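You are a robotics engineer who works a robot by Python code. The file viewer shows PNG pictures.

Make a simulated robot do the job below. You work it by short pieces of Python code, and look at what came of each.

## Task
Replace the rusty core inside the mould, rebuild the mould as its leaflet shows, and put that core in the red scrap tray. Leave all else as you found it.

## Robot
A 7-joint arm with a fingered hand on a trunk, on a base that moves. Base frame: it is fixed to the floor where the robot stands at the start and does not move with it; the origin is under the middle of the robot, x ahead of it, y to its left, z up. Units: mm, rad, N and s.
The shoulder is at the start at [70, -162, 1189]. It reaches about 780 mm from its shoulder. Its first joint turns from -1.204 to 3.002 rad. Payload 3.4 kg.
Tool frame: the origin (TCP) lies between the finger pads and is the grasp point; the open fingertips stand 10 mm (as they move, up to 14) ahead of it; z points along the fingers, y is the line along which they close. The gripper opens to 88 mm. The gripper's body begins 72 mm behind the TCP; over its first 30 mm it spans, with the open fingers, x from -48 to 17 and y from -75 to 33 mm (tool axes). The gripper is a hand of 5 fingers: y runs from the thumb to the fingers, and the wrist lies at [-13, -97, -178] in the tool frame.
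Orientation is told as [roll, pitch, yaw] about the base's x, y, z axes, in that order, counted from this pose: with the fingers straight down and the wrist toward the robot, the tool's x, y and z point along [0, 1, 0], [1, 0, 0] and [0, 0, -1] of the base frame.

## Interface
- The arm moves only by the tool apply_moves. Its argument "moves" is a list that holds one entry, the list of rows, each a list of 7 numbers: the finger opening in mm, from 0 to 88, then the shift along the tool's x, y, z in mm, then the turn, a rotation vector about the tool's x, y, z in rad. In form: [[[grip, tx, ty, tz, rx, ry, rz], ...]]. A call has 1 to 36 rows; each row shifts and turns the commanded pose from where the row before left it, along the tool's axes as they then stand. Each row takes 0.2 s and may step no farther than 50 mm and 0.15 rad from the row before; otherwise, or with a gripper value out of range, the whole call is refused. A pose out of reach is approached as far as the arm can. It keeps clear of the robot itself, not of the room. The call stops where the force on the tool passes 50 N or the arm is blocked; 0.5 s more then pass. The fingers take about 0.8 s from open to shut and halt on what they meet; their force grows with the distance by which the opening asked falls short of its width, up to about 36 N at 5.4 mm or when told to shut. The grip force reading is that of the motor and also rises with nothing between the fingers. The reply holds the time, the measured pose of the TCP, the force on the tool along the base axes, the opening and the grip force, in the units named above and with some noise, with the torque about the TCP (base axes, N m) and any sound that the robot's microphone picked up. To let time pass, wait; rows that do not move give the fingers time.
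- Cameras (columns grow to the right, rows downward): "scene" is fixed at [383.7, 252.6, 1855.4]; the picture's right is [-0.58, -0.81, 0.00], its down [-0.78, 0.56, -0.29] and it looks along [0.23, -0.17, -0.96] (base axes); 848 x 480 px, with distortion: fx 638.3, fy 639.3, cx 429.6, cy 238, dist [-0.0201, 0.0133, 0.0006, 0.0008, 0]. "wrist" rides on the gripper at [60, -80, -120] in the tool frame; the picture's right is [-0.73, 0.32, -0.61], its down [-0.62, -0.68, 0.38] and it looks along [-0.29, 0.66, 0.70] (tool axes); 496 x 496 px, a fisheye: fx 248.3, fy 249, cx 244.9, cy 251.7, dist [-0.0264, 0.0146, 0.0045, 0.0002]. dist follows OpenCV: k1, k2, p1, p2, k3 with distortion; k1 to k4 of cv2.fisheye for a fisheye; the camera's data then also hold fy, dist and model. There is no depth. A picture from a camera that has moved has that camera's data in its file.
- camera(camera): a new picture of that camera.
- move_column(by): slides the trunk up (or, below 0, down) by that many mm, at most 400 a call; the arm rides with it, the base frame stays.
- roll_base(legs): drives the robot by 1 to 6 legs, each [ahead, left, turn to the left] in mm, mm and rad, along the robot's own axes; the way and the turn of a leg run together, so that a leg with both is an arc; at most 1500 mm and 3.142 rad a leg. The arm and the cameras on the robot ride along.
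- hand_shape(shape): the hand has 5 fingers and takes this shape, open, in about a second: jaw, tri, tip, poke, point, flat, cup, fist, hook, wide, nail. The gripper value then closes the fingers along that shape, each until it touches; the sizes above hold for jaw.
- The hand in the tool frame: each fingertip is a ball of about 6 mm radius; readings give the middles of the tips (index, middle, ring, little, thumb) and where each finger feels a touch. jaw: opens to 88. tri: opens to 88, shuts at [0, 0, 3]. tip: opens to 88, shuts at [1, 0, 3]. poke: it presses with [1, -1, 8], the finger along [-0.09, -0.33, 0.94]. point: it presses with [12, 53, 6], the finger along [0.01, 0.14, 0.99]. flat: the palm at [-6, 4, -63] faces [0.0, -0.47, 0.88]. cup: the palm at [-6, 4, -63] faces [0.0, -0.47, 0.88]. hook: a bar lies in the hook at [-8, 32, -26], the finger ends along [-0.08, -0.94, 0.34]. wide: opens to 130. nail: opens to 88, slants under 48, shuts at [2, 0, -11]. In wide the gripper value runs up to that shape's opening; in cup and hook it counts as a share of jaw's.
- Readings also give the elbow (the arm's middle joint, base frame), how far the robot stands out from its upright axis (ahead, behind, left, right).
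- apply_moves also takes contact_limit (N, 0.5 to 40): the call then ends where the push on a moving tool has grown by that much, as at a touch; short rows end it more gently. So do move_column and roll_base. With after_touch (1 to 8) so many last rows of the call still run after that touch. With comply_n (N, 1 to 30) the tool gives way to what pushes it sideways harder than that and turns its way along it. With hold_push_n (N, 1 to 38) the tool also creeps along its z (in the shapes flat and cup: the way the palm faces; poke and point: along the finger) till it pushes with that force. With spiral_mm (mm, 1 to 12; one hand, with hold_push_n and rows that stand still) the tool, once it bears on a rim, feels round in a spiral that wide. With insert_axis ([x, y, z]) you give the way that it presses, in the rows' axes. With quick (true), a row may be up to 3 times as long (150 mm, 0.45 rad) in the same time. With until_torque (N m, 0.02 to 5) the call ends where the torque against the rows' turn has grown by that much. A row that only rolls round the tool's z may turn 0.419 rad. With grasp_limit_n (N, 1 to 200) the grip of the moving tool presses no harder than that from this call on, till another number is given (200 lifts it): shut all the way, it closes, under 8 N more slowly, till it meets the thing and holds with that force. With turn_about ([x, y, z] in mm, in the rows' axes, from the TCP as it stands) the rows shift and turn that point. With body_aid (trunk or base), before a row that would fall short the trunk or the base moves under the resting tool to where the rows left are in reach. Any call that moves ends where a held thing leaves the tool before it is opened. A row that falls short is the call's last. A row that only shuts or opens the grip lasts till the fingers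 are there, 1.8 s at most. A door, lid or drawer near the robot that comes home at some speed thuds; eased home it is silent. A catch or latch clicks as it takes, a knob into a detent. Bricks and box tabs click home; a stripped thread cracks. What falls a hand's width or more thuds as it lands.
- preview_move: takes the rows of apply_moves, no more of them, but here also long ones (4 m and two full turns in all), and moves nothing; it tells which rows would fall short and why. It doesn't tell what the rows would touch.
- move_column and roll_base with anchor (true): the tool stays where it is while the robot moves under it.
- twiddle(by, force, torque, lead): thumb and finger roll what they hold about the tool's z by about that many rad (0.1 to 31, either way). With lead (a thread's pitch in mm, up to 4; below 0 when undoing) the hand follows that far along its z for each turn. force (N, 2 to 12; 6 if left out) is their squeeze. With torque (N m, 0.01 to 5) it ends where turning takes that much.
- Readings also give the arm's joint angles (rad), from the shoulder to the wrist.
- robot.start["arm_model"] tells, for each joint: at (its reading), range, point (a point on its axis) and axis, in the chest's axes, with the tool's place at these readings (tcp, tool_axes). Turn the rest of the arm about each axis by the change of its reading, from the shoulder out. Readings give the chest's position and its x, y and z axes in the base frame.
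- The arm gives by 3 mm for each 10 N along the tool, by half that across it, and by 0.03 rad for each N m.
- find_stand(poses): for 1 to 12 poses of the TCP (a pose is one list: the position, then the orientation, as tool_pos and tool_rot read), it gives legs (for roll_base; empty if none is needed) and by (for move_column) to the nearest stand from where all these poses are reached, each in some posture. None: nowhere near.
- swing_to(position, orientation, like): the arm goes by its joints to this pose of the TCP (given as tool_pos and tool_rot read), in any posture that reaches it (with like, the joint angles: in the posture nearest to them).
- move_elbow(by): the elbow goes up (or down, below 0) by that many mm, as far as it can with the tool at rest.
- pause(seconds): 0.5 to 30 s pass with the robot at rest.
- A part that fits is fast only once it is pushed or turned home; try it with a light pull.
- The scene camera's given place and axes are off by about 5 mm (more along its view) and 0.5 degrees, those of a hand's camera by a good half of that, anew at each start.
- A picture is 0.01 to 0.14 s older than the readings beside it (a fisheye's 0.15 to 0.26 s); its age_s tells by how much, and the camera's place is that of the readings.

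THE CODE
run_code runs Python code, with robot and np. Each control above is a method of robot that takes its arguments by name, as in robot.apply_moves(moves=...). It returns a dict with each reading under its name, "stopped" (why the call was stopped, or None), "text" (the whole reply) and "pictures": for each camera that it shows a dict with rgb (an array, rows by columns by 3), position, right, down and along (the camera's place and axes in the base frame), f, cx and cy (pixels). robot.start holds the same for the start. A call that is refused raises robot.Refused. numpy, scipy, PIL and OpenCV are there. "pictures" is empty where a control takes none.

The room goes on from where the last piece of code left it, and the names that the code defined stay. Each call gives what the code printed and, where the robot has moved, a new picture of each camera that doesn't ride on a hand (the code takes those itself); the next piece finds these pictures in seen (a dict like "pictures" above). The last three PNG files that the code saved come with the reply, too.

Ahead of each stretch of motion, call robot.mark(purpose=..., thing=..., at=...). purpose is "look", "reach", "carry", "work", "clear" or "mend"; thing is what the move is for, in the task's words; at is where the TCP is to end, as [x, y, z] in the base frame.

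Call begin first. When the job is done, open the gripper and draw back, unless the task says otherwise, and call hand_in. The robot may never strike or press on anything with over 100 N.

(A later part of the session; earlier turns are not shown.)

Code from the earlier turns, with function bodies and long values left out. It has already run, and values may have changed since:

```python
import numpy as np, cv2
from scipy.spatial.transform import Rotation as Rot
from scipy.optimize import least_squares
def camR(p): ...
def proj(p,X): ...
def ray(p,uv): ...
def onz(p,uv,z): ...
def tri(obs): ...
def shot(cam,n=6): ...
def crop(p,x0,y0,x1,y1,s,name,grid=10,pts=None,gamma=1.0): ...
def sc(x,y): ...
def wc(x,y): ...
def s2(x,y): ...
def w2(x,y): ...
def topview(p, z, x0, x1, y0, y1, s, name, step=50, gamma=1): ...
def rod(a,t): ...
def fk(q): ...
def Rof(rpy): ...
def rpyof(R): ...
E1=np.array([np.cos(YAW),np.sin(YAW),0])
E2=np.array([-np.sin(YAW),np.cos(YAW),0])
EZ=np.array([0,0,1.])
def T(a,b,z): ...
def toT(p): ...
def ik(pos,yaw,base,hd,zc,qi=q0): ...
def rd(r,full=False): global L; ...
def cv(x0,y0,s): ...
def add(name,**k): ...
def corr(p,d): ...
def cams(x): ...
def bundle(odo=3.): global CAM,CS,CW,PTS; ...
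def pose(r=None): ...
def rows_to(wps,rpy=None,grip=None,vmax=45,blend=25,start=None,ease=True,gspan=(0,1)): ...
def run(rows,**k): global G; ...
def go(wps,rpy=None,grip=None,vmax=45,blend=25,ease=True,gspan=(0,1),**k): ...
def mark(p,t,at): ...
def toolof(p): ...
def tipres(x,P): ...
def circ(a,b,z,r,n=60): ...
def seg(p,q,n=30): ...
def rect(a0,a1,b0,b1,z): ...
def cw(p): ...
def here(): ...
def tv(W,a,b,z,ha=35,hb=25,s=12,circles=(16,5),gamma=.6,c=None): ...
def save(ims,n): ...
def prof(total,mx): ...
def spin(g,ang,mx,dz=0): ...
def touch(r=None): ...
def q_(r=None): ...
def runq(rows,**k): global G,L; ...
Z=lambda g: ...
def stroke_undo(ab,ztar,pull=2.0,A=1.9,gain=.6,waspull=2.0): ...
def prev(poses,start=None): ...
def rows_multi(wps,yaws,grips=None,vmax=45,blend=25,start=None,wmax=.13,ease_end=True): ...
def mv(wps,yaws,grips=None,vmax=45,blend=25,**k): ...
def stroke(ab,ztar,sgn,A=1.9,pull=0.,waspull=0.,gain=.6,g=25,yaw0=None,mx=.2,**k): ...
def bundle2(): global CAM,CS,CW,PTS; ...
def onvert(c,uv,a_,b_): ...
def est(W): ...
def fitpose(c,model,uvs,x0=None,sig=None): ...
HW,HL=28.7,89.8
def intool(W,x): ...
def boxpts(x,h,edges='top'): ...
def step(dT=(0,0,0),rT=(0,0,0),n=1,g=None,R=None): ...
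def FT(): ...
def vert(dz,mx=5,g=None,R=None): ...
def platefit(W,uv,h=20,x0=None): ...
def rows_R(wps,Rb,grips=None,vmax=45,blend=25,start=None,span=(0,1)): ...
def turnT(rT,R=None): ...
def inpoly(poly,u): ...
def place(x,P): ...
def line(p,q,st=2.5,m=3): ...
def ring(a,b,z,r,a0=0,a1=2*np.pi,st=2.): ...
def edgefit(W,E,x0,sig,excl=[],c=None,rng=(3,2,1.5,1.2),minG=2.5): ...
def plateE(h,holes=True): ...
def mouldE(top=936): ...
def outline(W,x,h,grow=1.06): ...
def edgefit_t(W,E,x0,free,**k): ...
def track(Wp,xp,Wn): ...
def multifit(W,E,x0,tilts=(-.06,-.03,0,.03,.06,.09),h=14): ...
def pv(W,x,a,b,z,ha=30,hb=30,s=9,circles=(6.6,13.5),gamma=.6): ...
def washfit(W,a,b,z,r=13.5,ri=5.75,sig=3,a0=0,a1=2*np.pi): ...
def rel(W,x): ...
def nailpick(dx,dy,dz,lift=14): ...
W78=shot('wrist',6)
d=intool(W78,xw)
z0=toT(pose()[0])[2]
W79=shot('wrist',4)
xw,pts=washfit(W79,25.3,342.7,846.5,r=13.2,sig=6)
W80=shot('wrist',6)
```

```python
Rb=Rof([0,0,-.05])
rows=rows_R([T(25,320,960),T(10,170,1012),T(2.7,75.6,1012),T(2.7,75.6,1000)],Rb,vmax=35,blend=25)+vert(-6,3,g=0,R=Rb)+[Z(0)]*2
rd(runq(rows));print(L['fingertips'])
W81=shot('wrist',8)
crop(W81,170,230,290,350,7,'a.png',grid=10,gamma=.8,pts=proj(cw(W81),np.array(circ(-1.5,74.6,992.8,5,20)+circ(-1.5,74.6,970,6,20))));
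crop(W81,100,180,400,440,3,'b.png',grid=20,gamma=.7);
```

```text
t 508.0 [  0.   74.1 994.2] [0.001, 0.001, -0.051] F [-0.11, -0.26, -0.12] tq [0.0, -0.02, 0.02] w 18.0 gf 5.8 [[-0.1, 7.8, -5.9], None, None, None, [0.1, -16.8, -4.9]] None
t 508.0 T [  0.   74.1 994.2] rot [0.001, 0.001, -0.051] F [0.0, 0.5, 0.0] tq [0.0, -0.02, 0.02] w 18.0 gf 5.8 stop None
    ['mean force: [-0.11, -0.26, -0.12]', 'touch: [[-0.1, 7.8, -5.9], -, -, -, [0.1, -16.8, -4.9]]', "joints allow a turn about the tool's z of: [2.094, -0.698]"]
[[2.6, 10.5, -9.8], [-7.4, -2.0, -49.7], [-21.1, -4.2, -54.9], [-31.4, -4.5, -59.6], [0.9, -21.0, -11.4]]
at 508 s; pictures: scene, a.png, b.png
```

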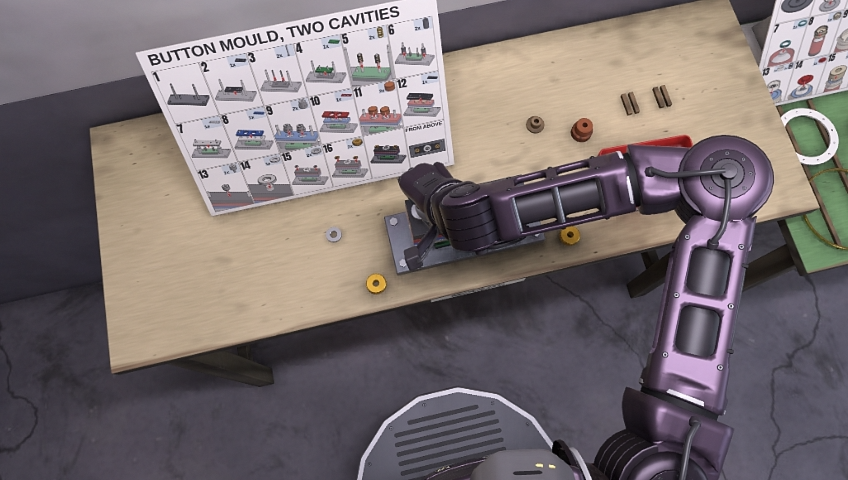

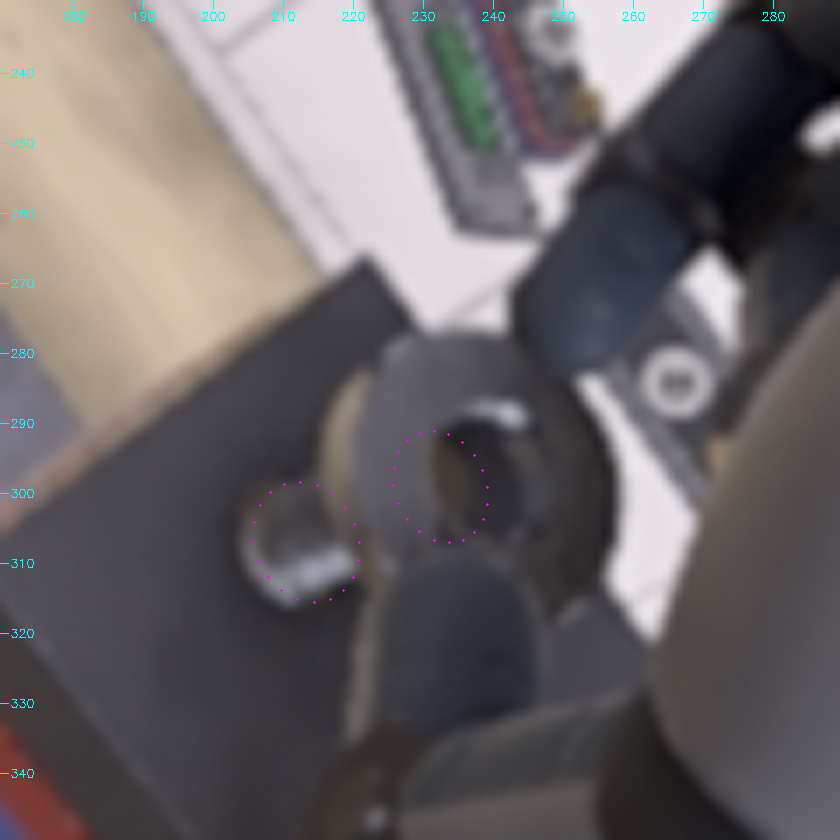

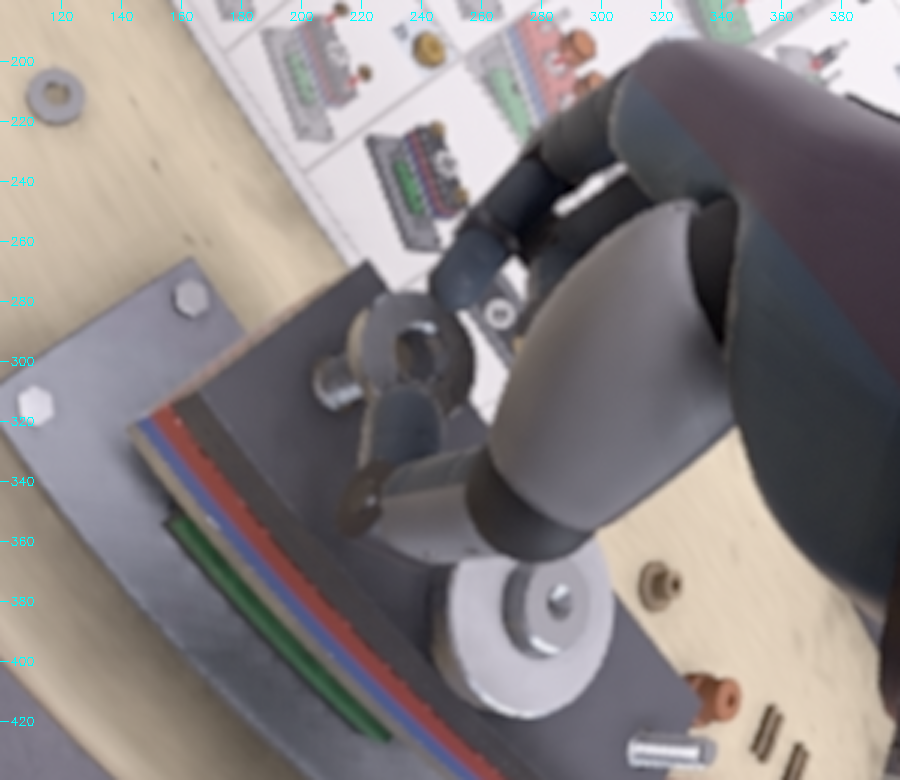

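```python
c=cv(170,230,7)
def ringres(W,x,pts,r,z):
    P=place(x,np.array([[r*np.cos(k),r*np.sin(k),z] for k in np.linspace(0,2*np.pi,721)]));u=proj(cw(W),P)
    cen=u.mean(0);out=[]
    for q in pts:
        dd=np.linalg.norm(u-q,axis=1);j=dd.argmin();out.append(dd[j]*np.sign(np.linalg.norm(q-cen)-np.linalg.norm(u[j]-cen)))
    return np.array(out)
im=crop(W81,205,265,265,325,15,'a.png',grid=10,gamma=.55)
crop(W80,205,265,265,325,15,'b.png',grid=10,gamma=.55);
crop(W79,205,260,265,320,15,'c.png',grid=10,gamma=.55);
```

```text
at 508 s; pictures: a.png, b.png, c.png
```

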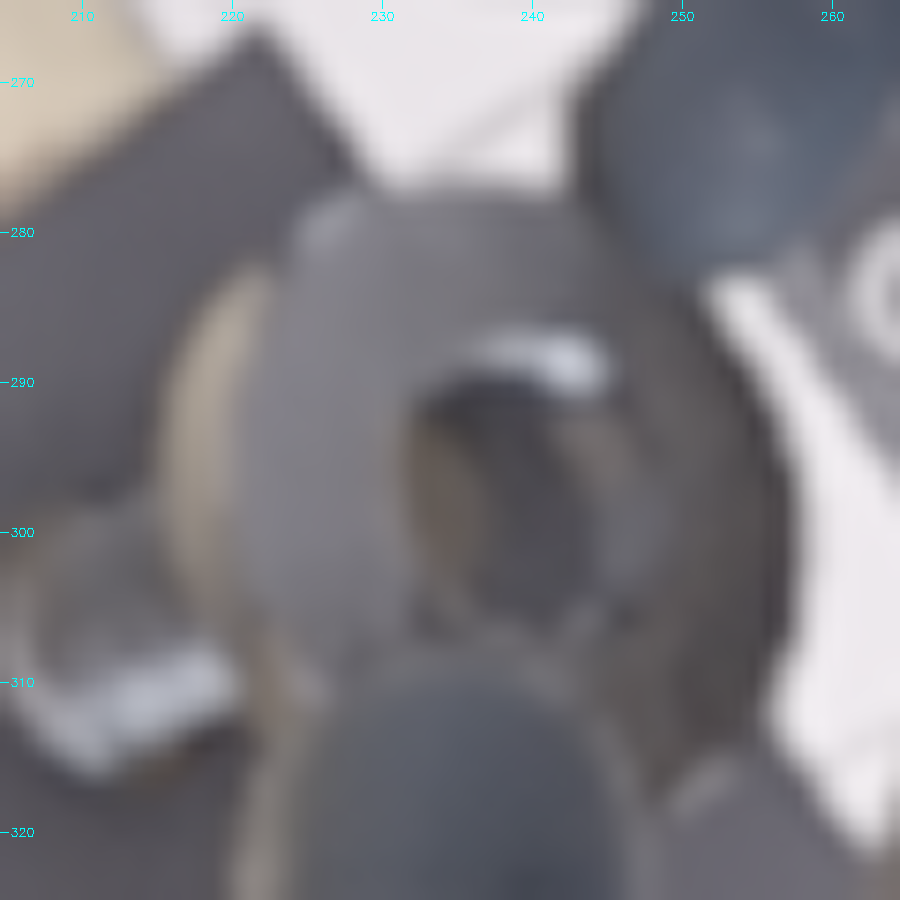

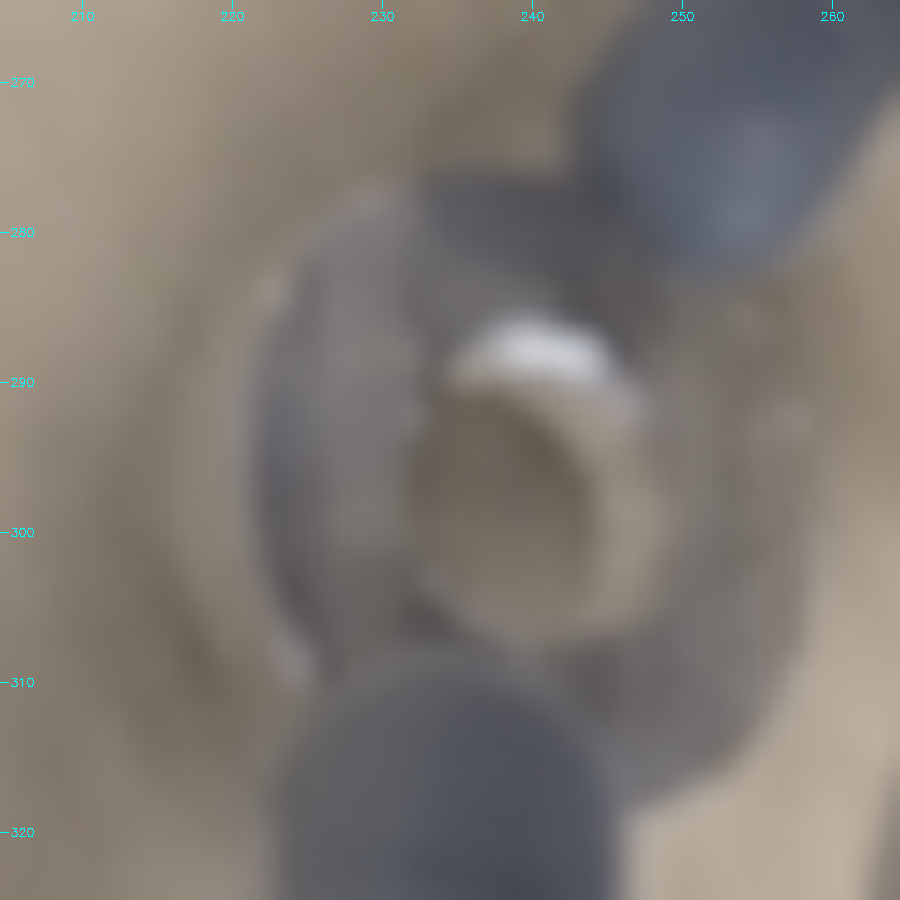

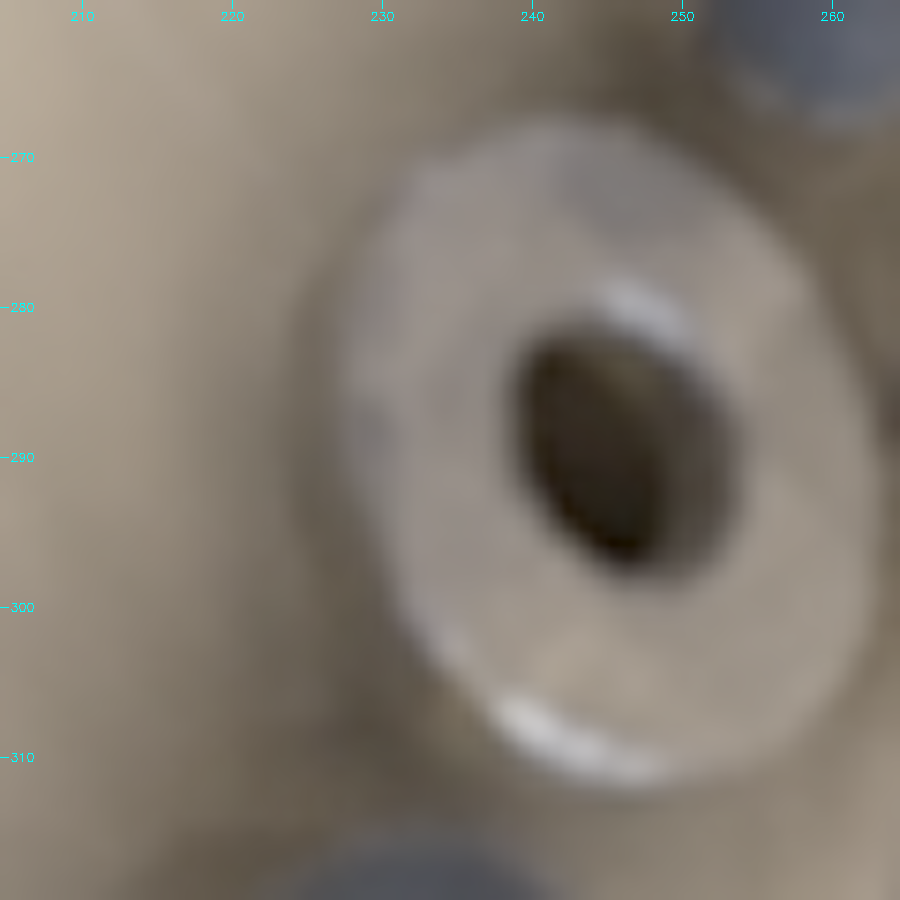

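```python
c=cv(205,265,15)
top=np.array([c(*q) for q in [(232,450),(250,340),(300,230),(370,190),(480,177),(560,192),(715,310),(775,410),(803,520),(795,620),(772,700),(245,570),(290,670)]])
bot=np.array([c(*q) for q in [(160,470),(175,370),(220,285),(175,570)]])
inn=np.array([c(*q) for q in [(400,470),(415,400),(425,580)]])
innb=np.array([c(*q) for q in [(595,530),(560,430),(585,600)]])
def fitw(W,top,bot,inn,innb,zt,x0):
    def f(v):
        x=np.r_[v[:5],0]
        return np.r_[ringres(W,x,top,13.2,0)/.4,ringres(W,x,bot,13.2,-v[5])/.5,ringres(W,x,inn,5.7,0)/.6,ringres(W,x,innb,5.7,-v[5])/.6,(v[2]-zt)/1.5,v[3]/.3,v[4]/.3,(v[5]-4.8)/.6]
    s=least_squares(f,x0,x_scale=[1,1,1,.05,.05,1],diff_step=None,jac='3-point');print(s.x.round(2),np.sqrt(np.diag(np.linalg.pinv(s.jac.T@s.jac))).round(2),s.fun.round(1));return np.r_[s.x[:5],0],s.x[5]
def ringres(W,x,pts,r,z):
    c_=cw(W);Rw=Rot.from_rotvec(x[3:6]).as_matrix();Bm=np.array([E1,E2,EZ]).T;n=Bm@Rw[:,2];o=place(x,np.array([[0,0,z]]))[0];out=[]
    for q in pts:
        v=ray(c_,q);t=((o-c_['position'])@n)/(v@n);out.append((np.linalg.norm(c_['position']+t*v-o)-r)*1.5)
    return np.array(out)
pt=toT(toolof(W81)[0]);print(pt)
xw,th=fitw(W81,top,bot,inn,innb,pt[2]+8.5,[-4,73,pt[2]+8.5,0,0,4.8])
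print(intool(W81,xw),'bottom centre',toT(place(xw,np.array([[0,0,-th]]))[0]))
EL=line((-HW,HL,0),(-HW,30,0))+line((-HW,HL,0),(HW,HL,0))+line((HW,HL,0),(HW,80,0),m=1)+line((-HW,HL,-20),(-HW,20,-20))+line((-HW,HL,-34),(-HW,20,-34))
xp,pp=edgefit(W81,EL,[-1.5,2.3,969.8,0,0,0],[2,2,.5,.002,.002,.002],rng=(2,1.5,1.2))
print('stud',toT(place(xp,np.array([[0,72.3,23.]]))[0]))
k=np.linspace(0,6.28,30)
pts=np.r_[pp,proj(cw(W81),place(xw,np.c_[13.2*np.cos(k),13.2*np.sin(k),0*k])),proj(cw(W81),place(xw,np.c_[13.2*np.cos(k),13.2*np.sin(k),0*k-th])),proj(cw(W81),place(xp,np.c_[6*np.cos(k),72.3+6*np.sin(k),0*k]))]
crop(W81,140,240,280,380,7,'a.png',grid=10,gamma=.55,pts=pts);
```

```text
[  0.51304388  74.83502803 994.32524887]
[  -4.27   74.52 1002.62   -0.03   -0.04    4.26] [0.89 0.21 1.07 0.02 0.02 0.28] [-1.3 -1.3  0.9 -0.1 -1.1 -0.7 -0.4  0.2  0.3 -0.7 -0.4 -0.3 -0.1  1.   1.2  1.2  0.5 -0.   0.5  0.9  1.   1.9  0.6 -0.1 -0.1 -0.1 -0.9]
[ 1.35 -4.62 -8.28] bottom centre [ -4.10629013  74.38834556 998.35915108]
fit [ -2.916   3.52  969.991   0.001   0.     -0.002] sd [0.151 0.061 0.348 0.002 0.002 0.002] n 91 rms 0.28
stud [ -2.7549513   75.79436406 993.07221004]
at 508 s; pictures: a.png
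```

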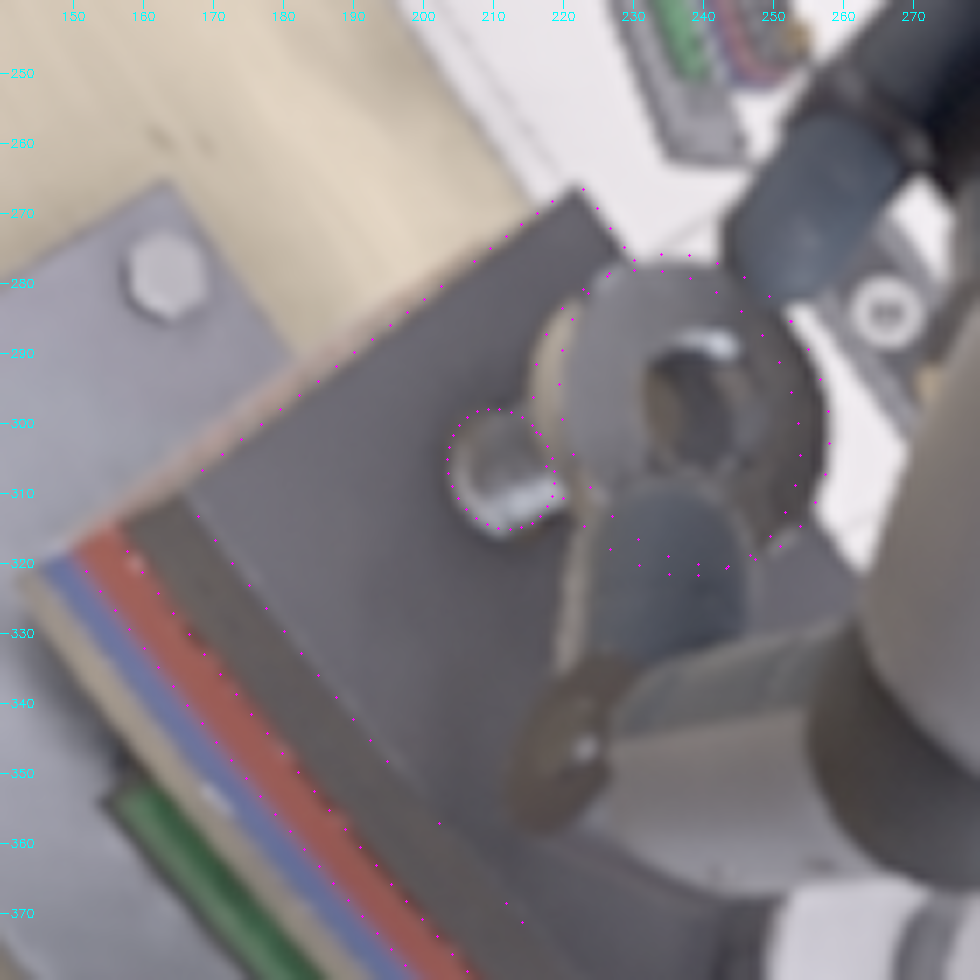

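```python
R=pose()[1]
rows=step((1.1,.9,-2.5),n=2,g=0,R=R)+step((0,0,-6),n=4,g=0,R=R)+vert(-21.5,4,g=0,R=R)
rd(runq(rows,contact_limit=2.2));FT()
W82=shot('wrist',6)
crop(W82,170,230,290,350,7,'a.png',grid=10,gamma=.6);
```

```text
t 510.1 [  2.3  75.4 984.7] [0.003, 0.001, -0.051] F [-0.3, -1.4, -0.7] tq [0.0, -0.03, -0.02] w 18.4 gf 5.6 [[-0.4, 7.3, -5.9], None, None, None, [2.2, -19.0, -5.0]] stopped in row 8: the force on the tool changed by as much as was asked; the commanded pose now lies on the row's line, as far along as the tool got
t 510.1 T [  2.3  75.4 984.7] rot [0.003, 0.001, -0.051] F [-0.3, -1.4, -0.7] tq [0.0, -0.03, -0.02] w 18.4 gf 5.6 stop stopped in row 8: the force on the tool changed by as much as was asked; the commanded pose now lies on the row's line, as far along as the tool got
    ['touch: [[-0.4, 7.3, -5.9], -, -, -, [2.2, -19.0, -5.0]]', "joints allow a turn about the tool's z of: [2.094, -0.698]", "stopped in row 8: the force on the tool changed by as much as was asked; the commanded pose now lies on the row's line, as far along as the tool got"]
   F(e1,e2,z) [ 0.3 -1.4 -0.7] T [ 0.01 -0.03 -0.02]
at 510 s; pictures: scene, a.png
```

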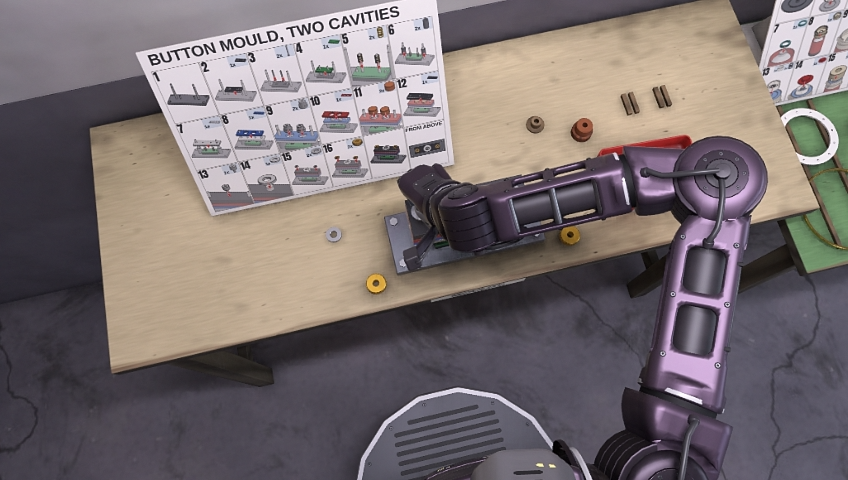

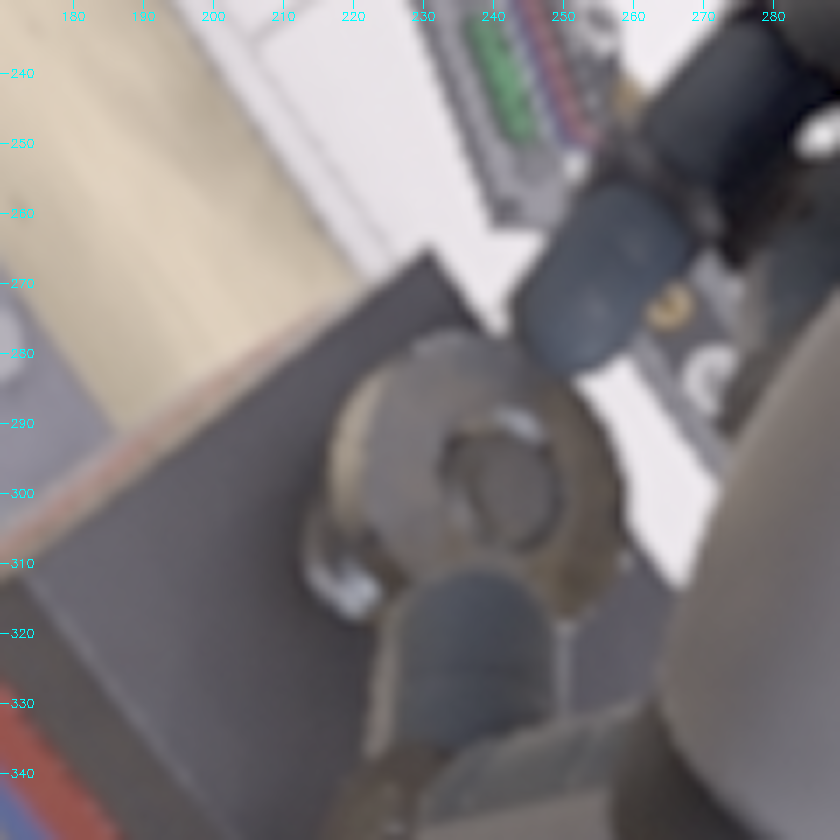

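```python
R=pose()[1]
rows=step((-.3,-.8,-2),n=1,g=0,R=R)+vert(-19,4,g=0,R=R)
rd(runq(rows,contact_limit=3.5));FT()
W83=shot('wrist',4)
crop(W83,170,230,290,350,7,'a.png',grid=10,gamma=.6);
```

```text
t 511.8 [  3.1  74.9 966.2] [0.003, 0.001, -0.051] F [2.6, -1.9, 1.6] tq [0.05, 0.06, 0.0] w 18.4 gf 6.1 [[-0.3, 7.6, -5.5], None, None, None, [0.0, -17.2, -5.5]] None
t 511.8 T [  3.1  74.9 966.2] rot [0.003, 0.001, -0.051] F [2.6, -1.9, 1.6] tq [0.05, 0.06, 0.0] w 18.4 gf 6.1 stop None
    ['touch: [[-0.3, 7.6, -5.5], -, -, -, [0.0, -17.2, -5.5]]', "joints allow a turn about the tool's z of: [2.094, -0.698]"]
   F(e1,e2,z) [ 3.1 -0.8  1.6] T [0.02 0.07 0.  ]
at 512 s; pictures: scene, a.png
```

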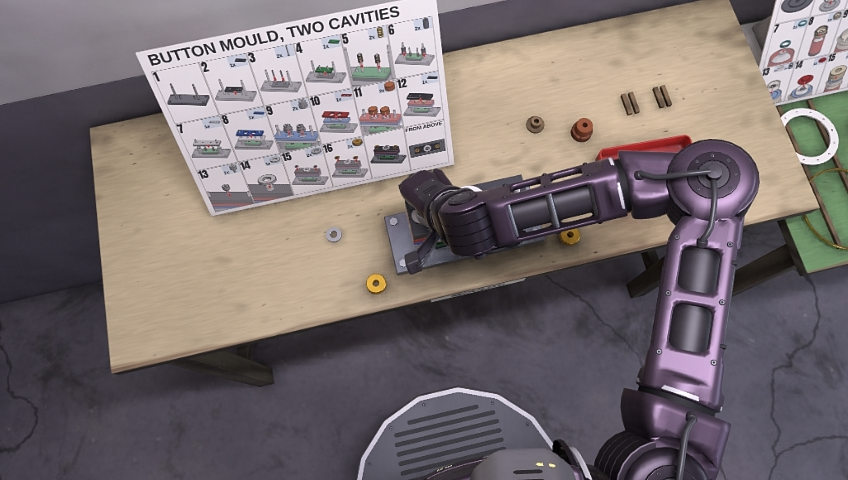

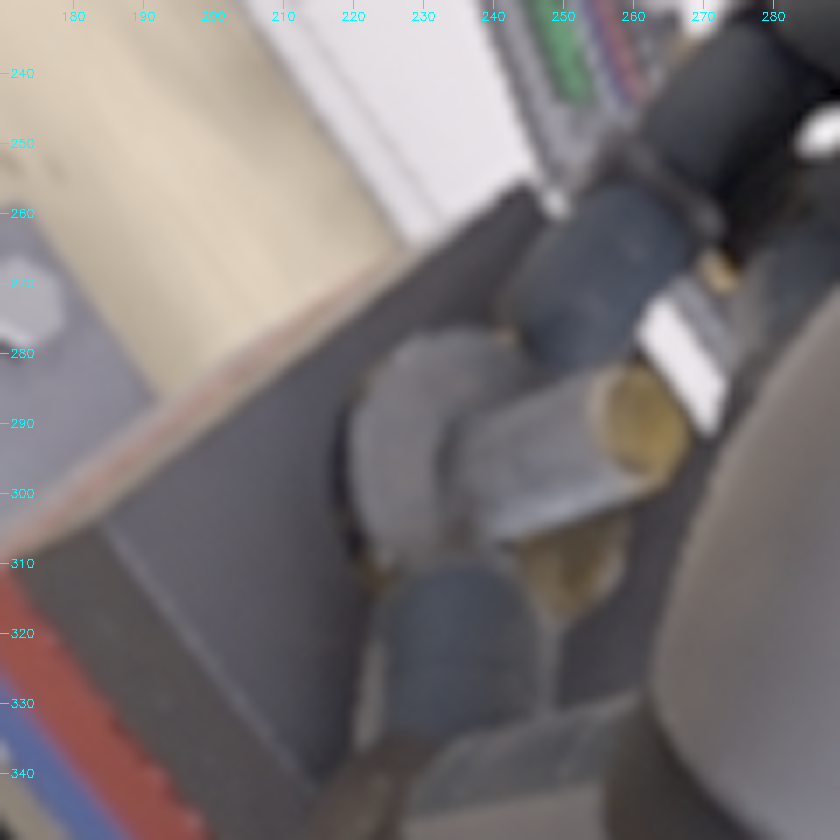

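```python
mark('clear','left washer',T(3,75,1005))
rd(runq([Z(28),Z(38)]))
mark('reach','right washer',T(41.5,213.8,836))
p=pose()[0];Rb=Rof([0,0,-.2])
rows=rows_R([p+EZ*50,T(25,150,1016),T(41.8,214,950),T(41.8,214,862)],Rb,vmax=40,blend=[10,25,25],span=(.2,.8))+vert(-12,5,g=38,R=Rb)+[Z(38)]*2
rd(runq(rows))
W84=shot('wrist',5)
xw,pts=washfit(W84,41.2,215.3,846.3,r=13.2)
print(intool(W84,xw))
crop(W84,140,200,340,400,4,'a.png',grid=20,gamma=.8,pts=pts);
```

```text
t 513.6 [  1.6  74.7 964.8] [0.001, 0.001, -0.051] F [0.54, -0.65, 0.73] tq [-0.01, -0.01, 0.01] w 38.2 gf 0.1 None None
t 513.6 T [  1.6  74.7 964.8] rot [0.001, 0.001, -0.051] F [0.4, -0.5, 1.0] tq [-0.01, -0.01, 0.01] w 38.2 gf 0.1 stop None
    ['mean force: [0.54, -0.65, 0.73]', "joints allow a turn about the tool's z of: [2.094, -0.698]"]
t 516.9 [ 43.3 215.9 851.9] [0.006, 0.004, -0.196] F [0.05, -0.41, -0.18] tq [0.0, 0.02, -0.01] w 37.8 gf 0.1 None None
t 516.9 T [ 43.3 215.9 851.9] rot [0.006, 0.004, -0.196] F [0.2, -1.0, 0.6] tq [0.0, 0.02, -0.01] w 37.8 gf 0.1 stop None
    ['mean force: [0.05, -0.41, -0.18]', "joints allow a turn about the tool's z of: [1.047, -0.698]"]
fit [ 41.65  214.626 846.3     0.      0.     -0.   ] sd [0.069 0.073 0.01  0.    0.    0.   ] n 43 rms 0.29
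[-1.89 -1.52  5.28]
at 517 s; pictures: scene, a.png
```

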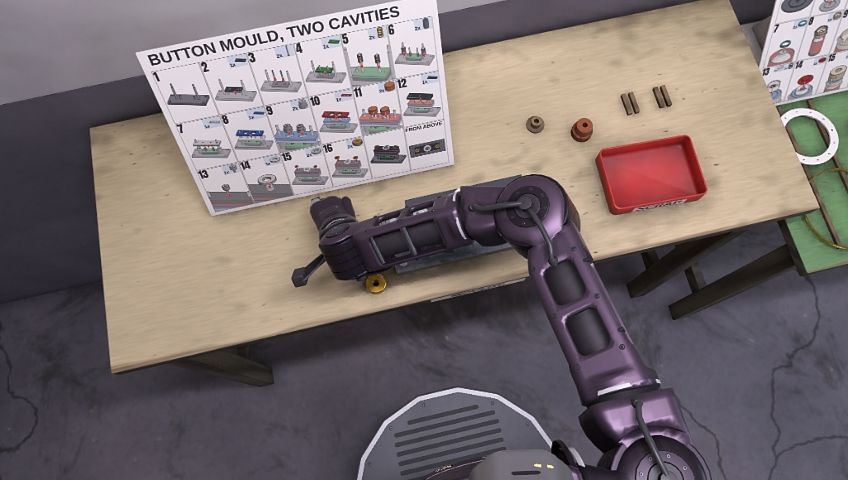

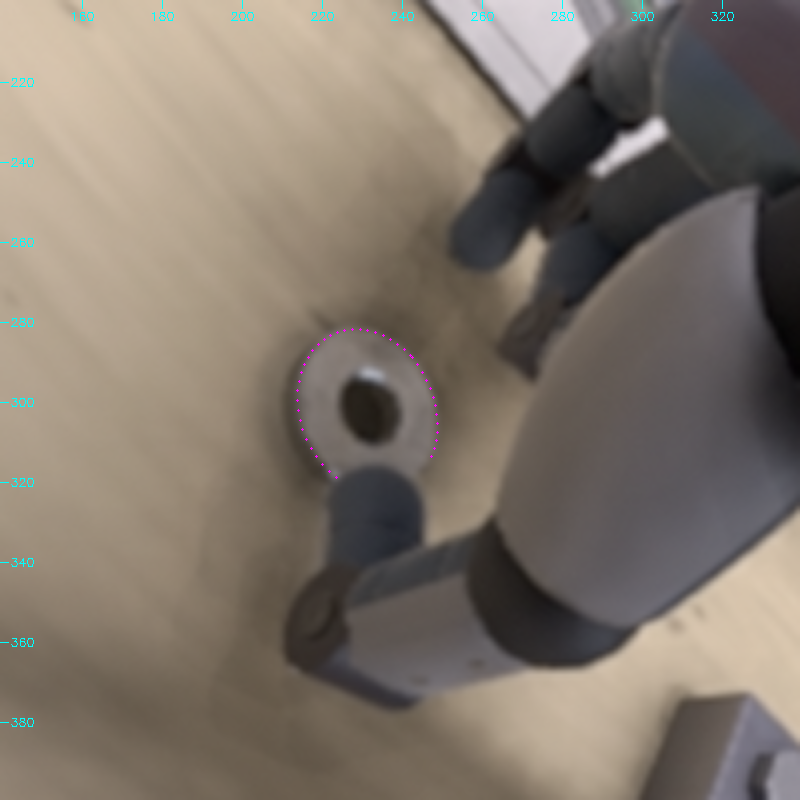

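```python
dx,dy,dz=-2.7,-.5,15.6
rd(runq([[38,dx*.6,dy*.6,dz*.45,0,0,0],[38,dx*.4,dy*.4,dz*.35,0,0,0],[38,0,0,dz*.14,0,0,0],[38,0,0,dz*.06,0,0,0]]))
if not touch(): rd(runq([Z(38)]*2,hold_push_n=1.2))
rd(runq([Z(0),Z(0),Z(0)],grasp_limit_n=6))
if L['gripper_force']<4: rd(runq([Z(0),Z(0),Z(0)]))
if L['gripper_force']>=4:
    mark('carry','right washer',T(0,-71,965))
    rd(runq(step((0,0,16),n=2,g=0)+[Z(0)]));print(L['fingertips'])
W85=shot('wrist',6)
crop(W85,180,230,300,350,7,'a.png',grid=10,gamma=.8);
```

```text
t 517.9 [ 44.7 212.3 835.9] [0.006, 0.002, -0.196] F [0.7, -0.1, 3.4] tq [0.0, -0.03, -0.01] w 38.2 gf 0.1 [[3.7, 23.5, -3.2], None, None, None, [-2.9, -20.2, -3.5]] None
t 517.9 T [ 44.7 212.3 835.9] rot [0.006, 0.002, -0.196] F [0.7, -0.1, 3.4] tq [0.0, -0.03, -0.01] w 38.2 gf 0.1 stop None
    ['touch: [[3.7, 23.5, -3.2], -, -, -, [-2.9, -20.2, -3.5]]', "joints allow a turn about the tool's z of: [1.047, -0.698]"]
t 519.0 [ 44.4 212.5 835.8] [0.006, 0.002, -0.196] F [0.95, -0.42, 2.3] tq [0.0, -0.04, -0.04] w 22.8 gf 5.1 [[4.3, 11.9, -6.2], None, None, None, [1.5, -14.3, -9.0]] None
t 519.0 T [ 44.4 212.5 835.8] rot [0.006, 0.002, -0.196] F [0.7, -0.6, 1.7] tq [0.0, -0.04, -0.04] w 22.8 gf 5.1 stop None
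    ['mean force: [0.95, -0.42, 2.3]', 'touch: [[4.3, 11.9, -6.2], -, -, -, [1.5, -14.3, -9.0]]', "joints allow a turn about the tool's z of: [1.047, -0.698]"]
t 519.8 [ 42.  211.3 848.5] [0.006, 0.004, -0.196] F [-0.6, 0.8, 0.3] tq [0.0, -0.03, 0.01] w 19.9 gf 6.0 [[2.4, 12.3, -5.8], None, None, None, [3.7, -14.7, -5.9]] None
t 519.8 T [ 42.  211.3 848.5] rot [0.006, 0.004, -0.196] F [-0.6, 0.8, 0.3] tq [0.0, -0.03, 0.01] w 19.9 gf 6.0 stop None
    ['touch: [[2.4, 12.3, -5.8], -, -, -, [3.7, -14.7, -5.9]]', "joints allow a turn about the tool's z of: [1.047, -0.698]"]
[[2.2, 15.6, -11.1], [-7.0, -2.8, -46.8], [-20.0, -6.3, -52.3], [-29.6, -5.2, -57.5], [1.6, -17.7, -10.9]]
at 520 s; pictures: scene, a.png
```

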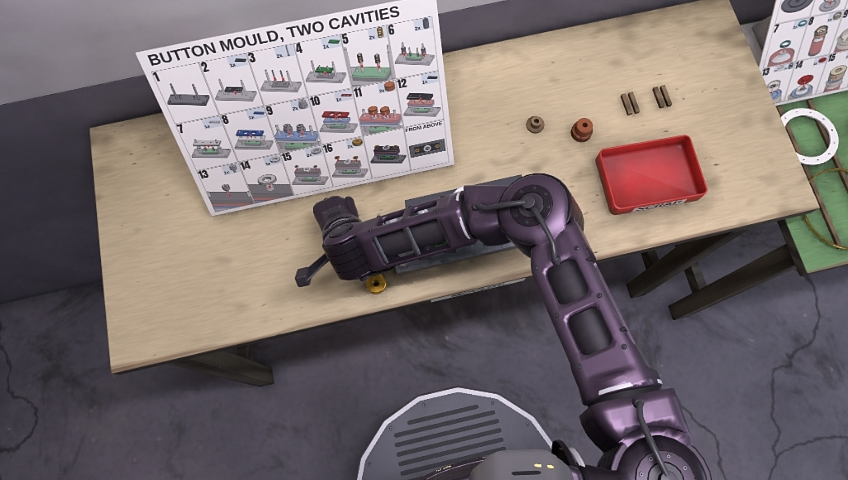

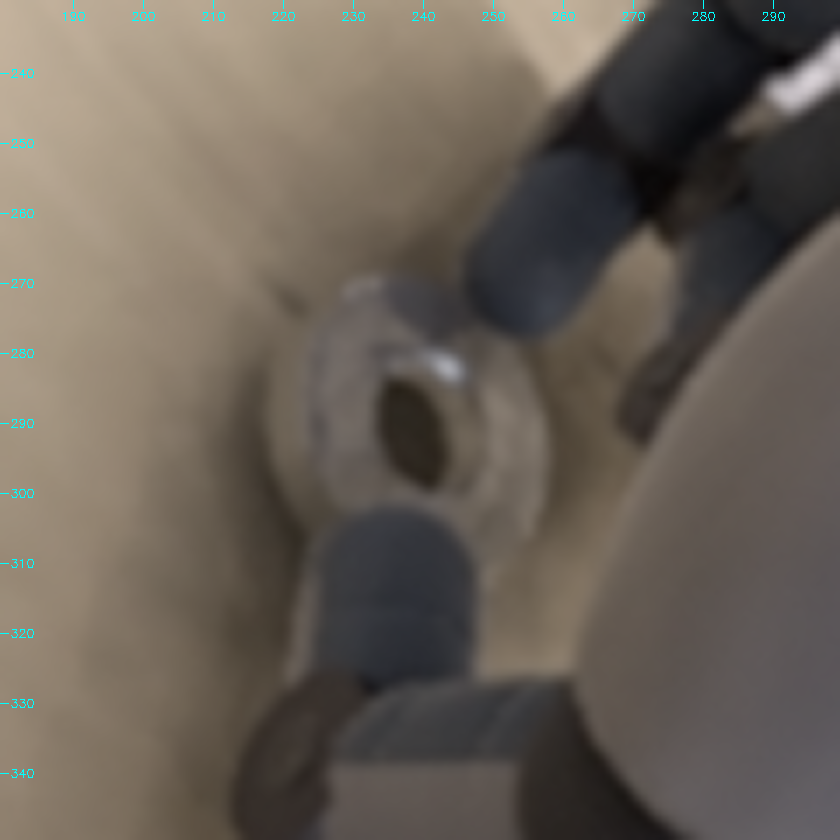

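```python
crop(W85,205,260,265,320,15,'a.png',grid=10,gamma=.6);
```

```text
at 520 s; pictures: a.png
```

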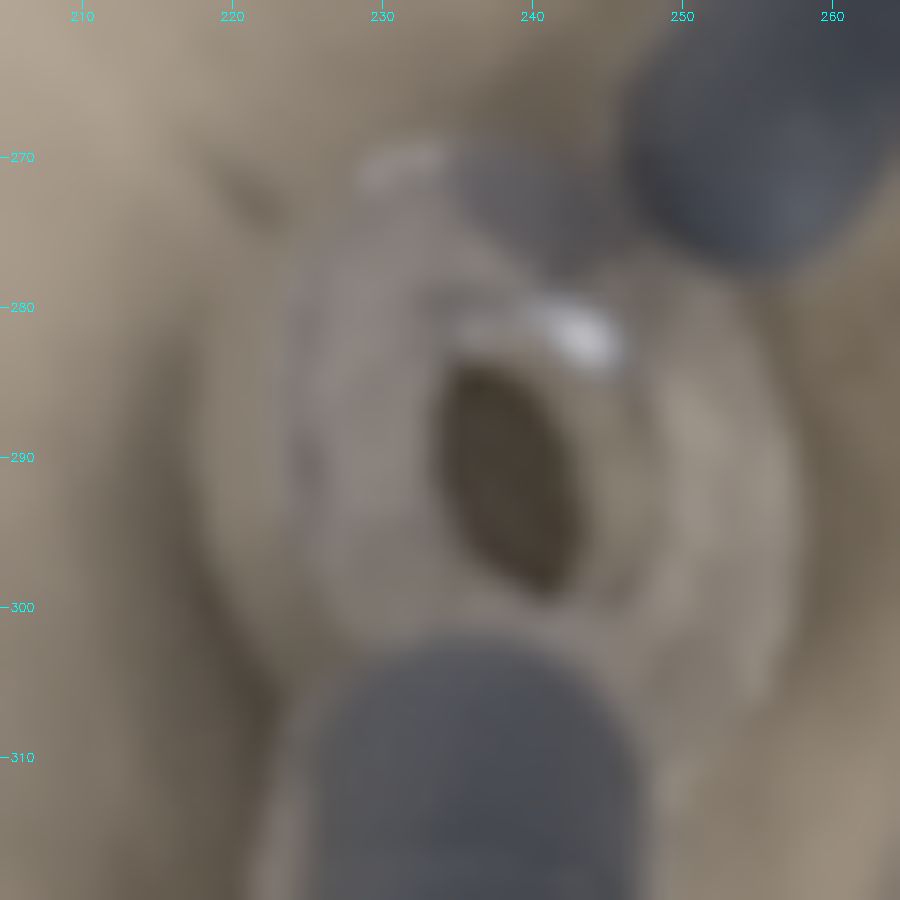

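```python
c=cv(205,260,15)
top=np.array([c(*q) for q in [(278,400),(295,290),(360,160),(430,137),(520,150),(600,185),(740,320),(785,430),(803,540),(790,640),(765,710),(295,540),(340,630)]])
bot=np.array([c(*q) for q in [(197,450),(205,540),(240,630),(280,690),(205,350)]])
inn=np.array([c(*q) for q in [(432,450),(445,375),(455,540),(520,598),(660,490)]])
innb=np.array([c(*q) for q in [(585,510),(560,415),(510,367),(575,580)]])
pt=toT(toolof(W85)[0]);print(pt)
xw85,th=fitw(W85,top,bot,inn,innb,pt[2]+8.8,[41,213,pt[2]+8.5,0.1,0,4.5])
print(intool(W85,xw85),'bottom centre',toT(place(xw85,np.array([[0,0,-th]]))[0]))
k=np.linspace(0,6.28,30)
def wpts(W,x,th): return np.r_[[proj(cw(W),place(x,np.c_[r*np.cos(k),r*np.sin(k),0*k+z])) for r in (13.2,5.7) for z in (0,-th)]].reshape(-1,2)
crop(W85,205,260,265,320,15,'a.png',grid=10,gamma=.6,pts=wpts(W85,xw85,th));
```

```text
[ 41.84908462 212.78567654 849.00806574]
[ 40.17 215.45 858.92   0.05   0.05   4.58] [0.8  0.3  0.98 0.02 0.01 0.21] [-1.3 -1.3  2.   0.9 -1.1 -1.5  0.3 -0.   0.2 -0.1  0.5 -0.  -0.5  0.1  0.8  0.7  0.2  0.2  0.3  0.1  1.   0.2 -0.3 -0.   1.4  1.2 -0.3  0.7  0.2
  0.2 -0.4]
[ 3.02 -1.16 -9.88] bottom centre [ 39.95737776 215.6676929  854.34771353]
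at 520 s; pictures: a.png
```

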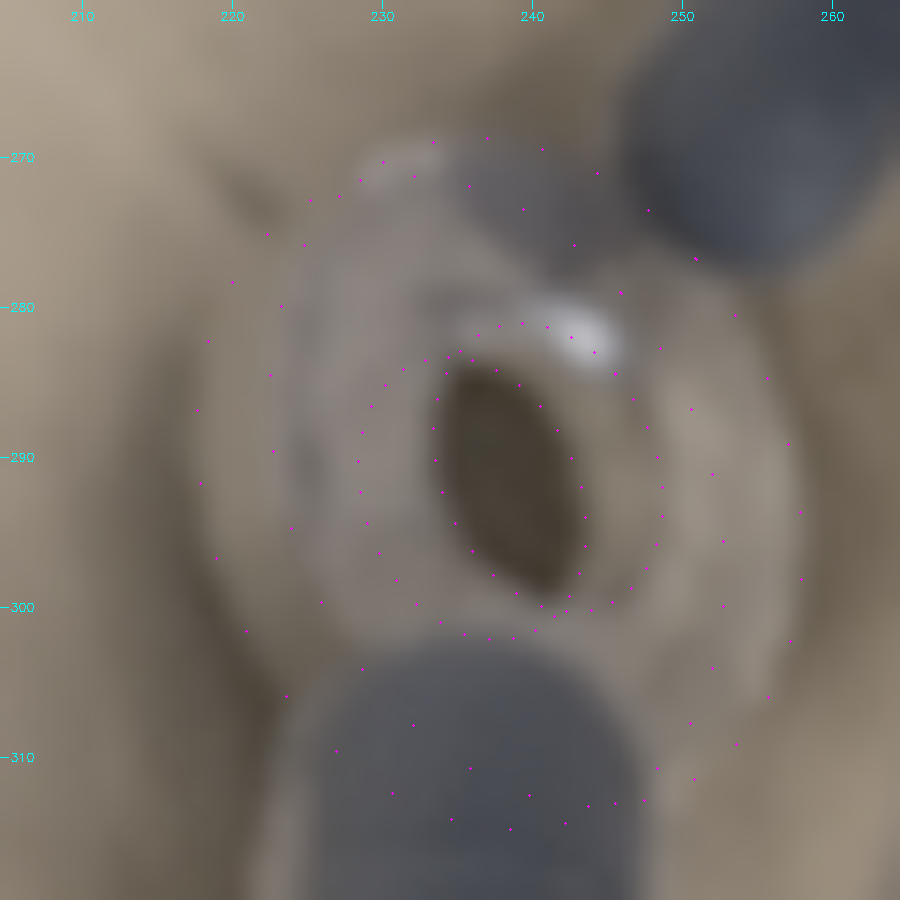

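```python
Rb=Rof([0,0,-.2])
rows=rows_R([T(40,195,1015),T(1,-72,1015),T(1,-72,999)],Rb,vmax=38,blend=[45,14])+vert(-6,3,g=0,R=Rb)+[Z(0)]*2
rd(runq(rows));print(L['fingertips'])
W86=shot('wrist',8)
xw=track(W85,xw85,W86);print(xw.round(2))
crop(W86,170,230,290,350,7,'a.png',grid=10,gamma=.6,pts=np.r_[wpts(W86,xw,th),proj(cw(W86),np.array(circ(-1.5,-70,970,6,20)))]);
EQ=line((-HW,-HL,0),(-HW,20,0))+line((HW,-20,0),(HW,-60,0))+line((-HW,-HL,0),(-HW+15,-HL,0))+line((-HW,-70,-20),(-HW,60,-20))+line((-HW,-70,-34),(-HW,60,-34))+line((-HW,HL,0),(HW,HL,0))
crop(W86,60,120,360,420,3,'b.png',grid=20,gamma=.7,pts=proj(cw(W86),place(np.array([-1.5,2.3,969.8,0,0,0]),np.array([e[0] for e in EQ]))));
```

```text
t 523.5 [  0.1 -70.8 995.6] [-0.002, -0.006, -0.203] F [-0.23, 0.31, 0.31] tq [0.01, -0.01, 0.04] w 19.5 gf 2.8 [[1.1, 12.0, -4.3], None, None, None, [4.0, -13.9, -4.4]] None
t 523.5 T [  0.1 -70.8 995.6] rot [-0.002, -0.006, -0.203] F [0.1, 0.1, 0.4] tq [0.01, -0.01, 0.04] w 19.5 gf 2.8 stop None
    ['mean force: [-0.23, 0.31, 0.31]', 'touch: [[1.1, 12.0, -4.3], -, -, -, [4.0, -13.9, -4.4]]', "joints allow a turn about the tool's z of: [1.92, -0.524]"]
[[2.6, 14.6, -10.1], [-7.4, -2.6, -45.0], [-20.7, -5.2, -51.2], [-29.6, -5.2, -57.5], [1.6, -17.7, -10.9]]
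[  -1.22  -68.18 1005.15    0.04    0.04   -0.  ]
at 524 s; pictures: scene, a.png, b.png
```

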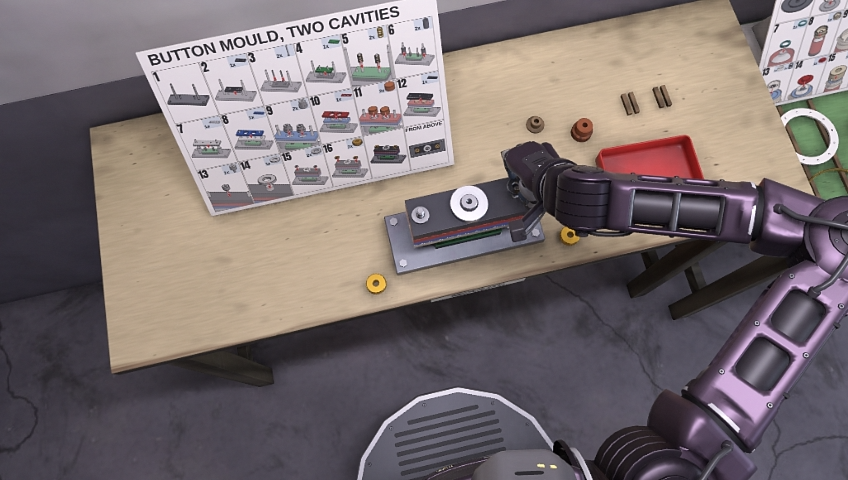

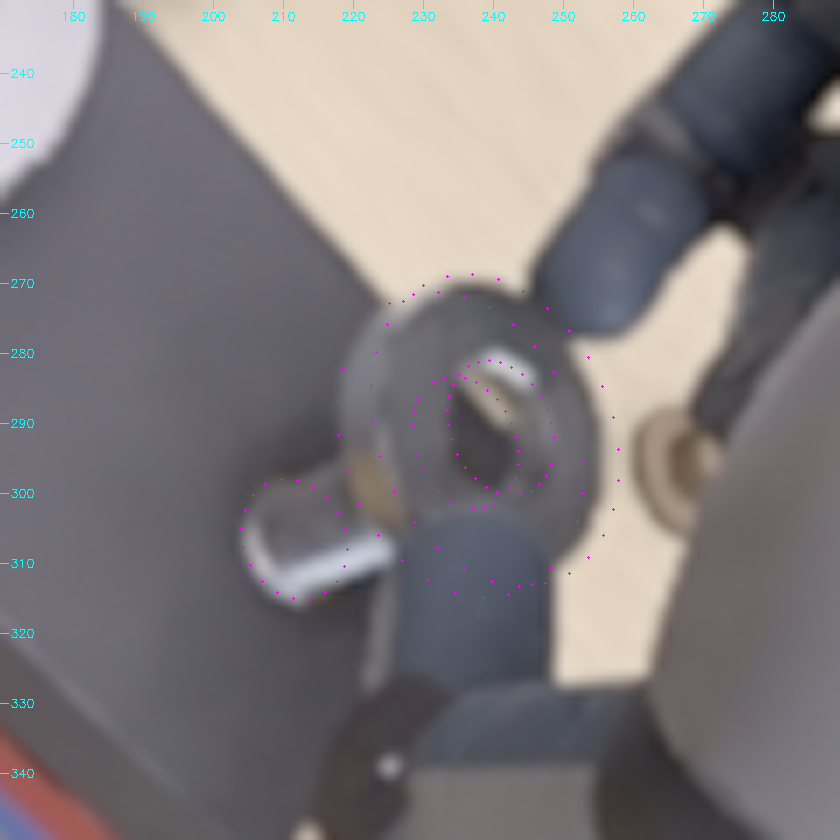

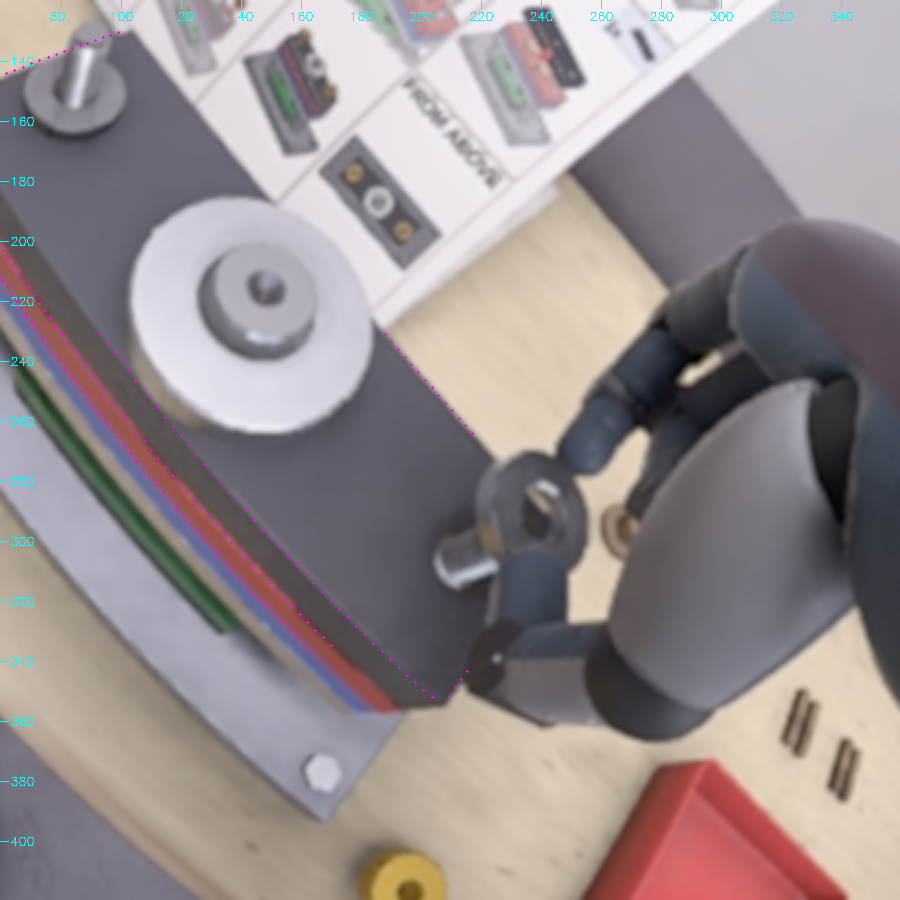

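```python
crop(W86,205,260,265,320,15,'a.png',grid=10,gamma=.5);
```

```text
at 524 s; pictures: a.png
```

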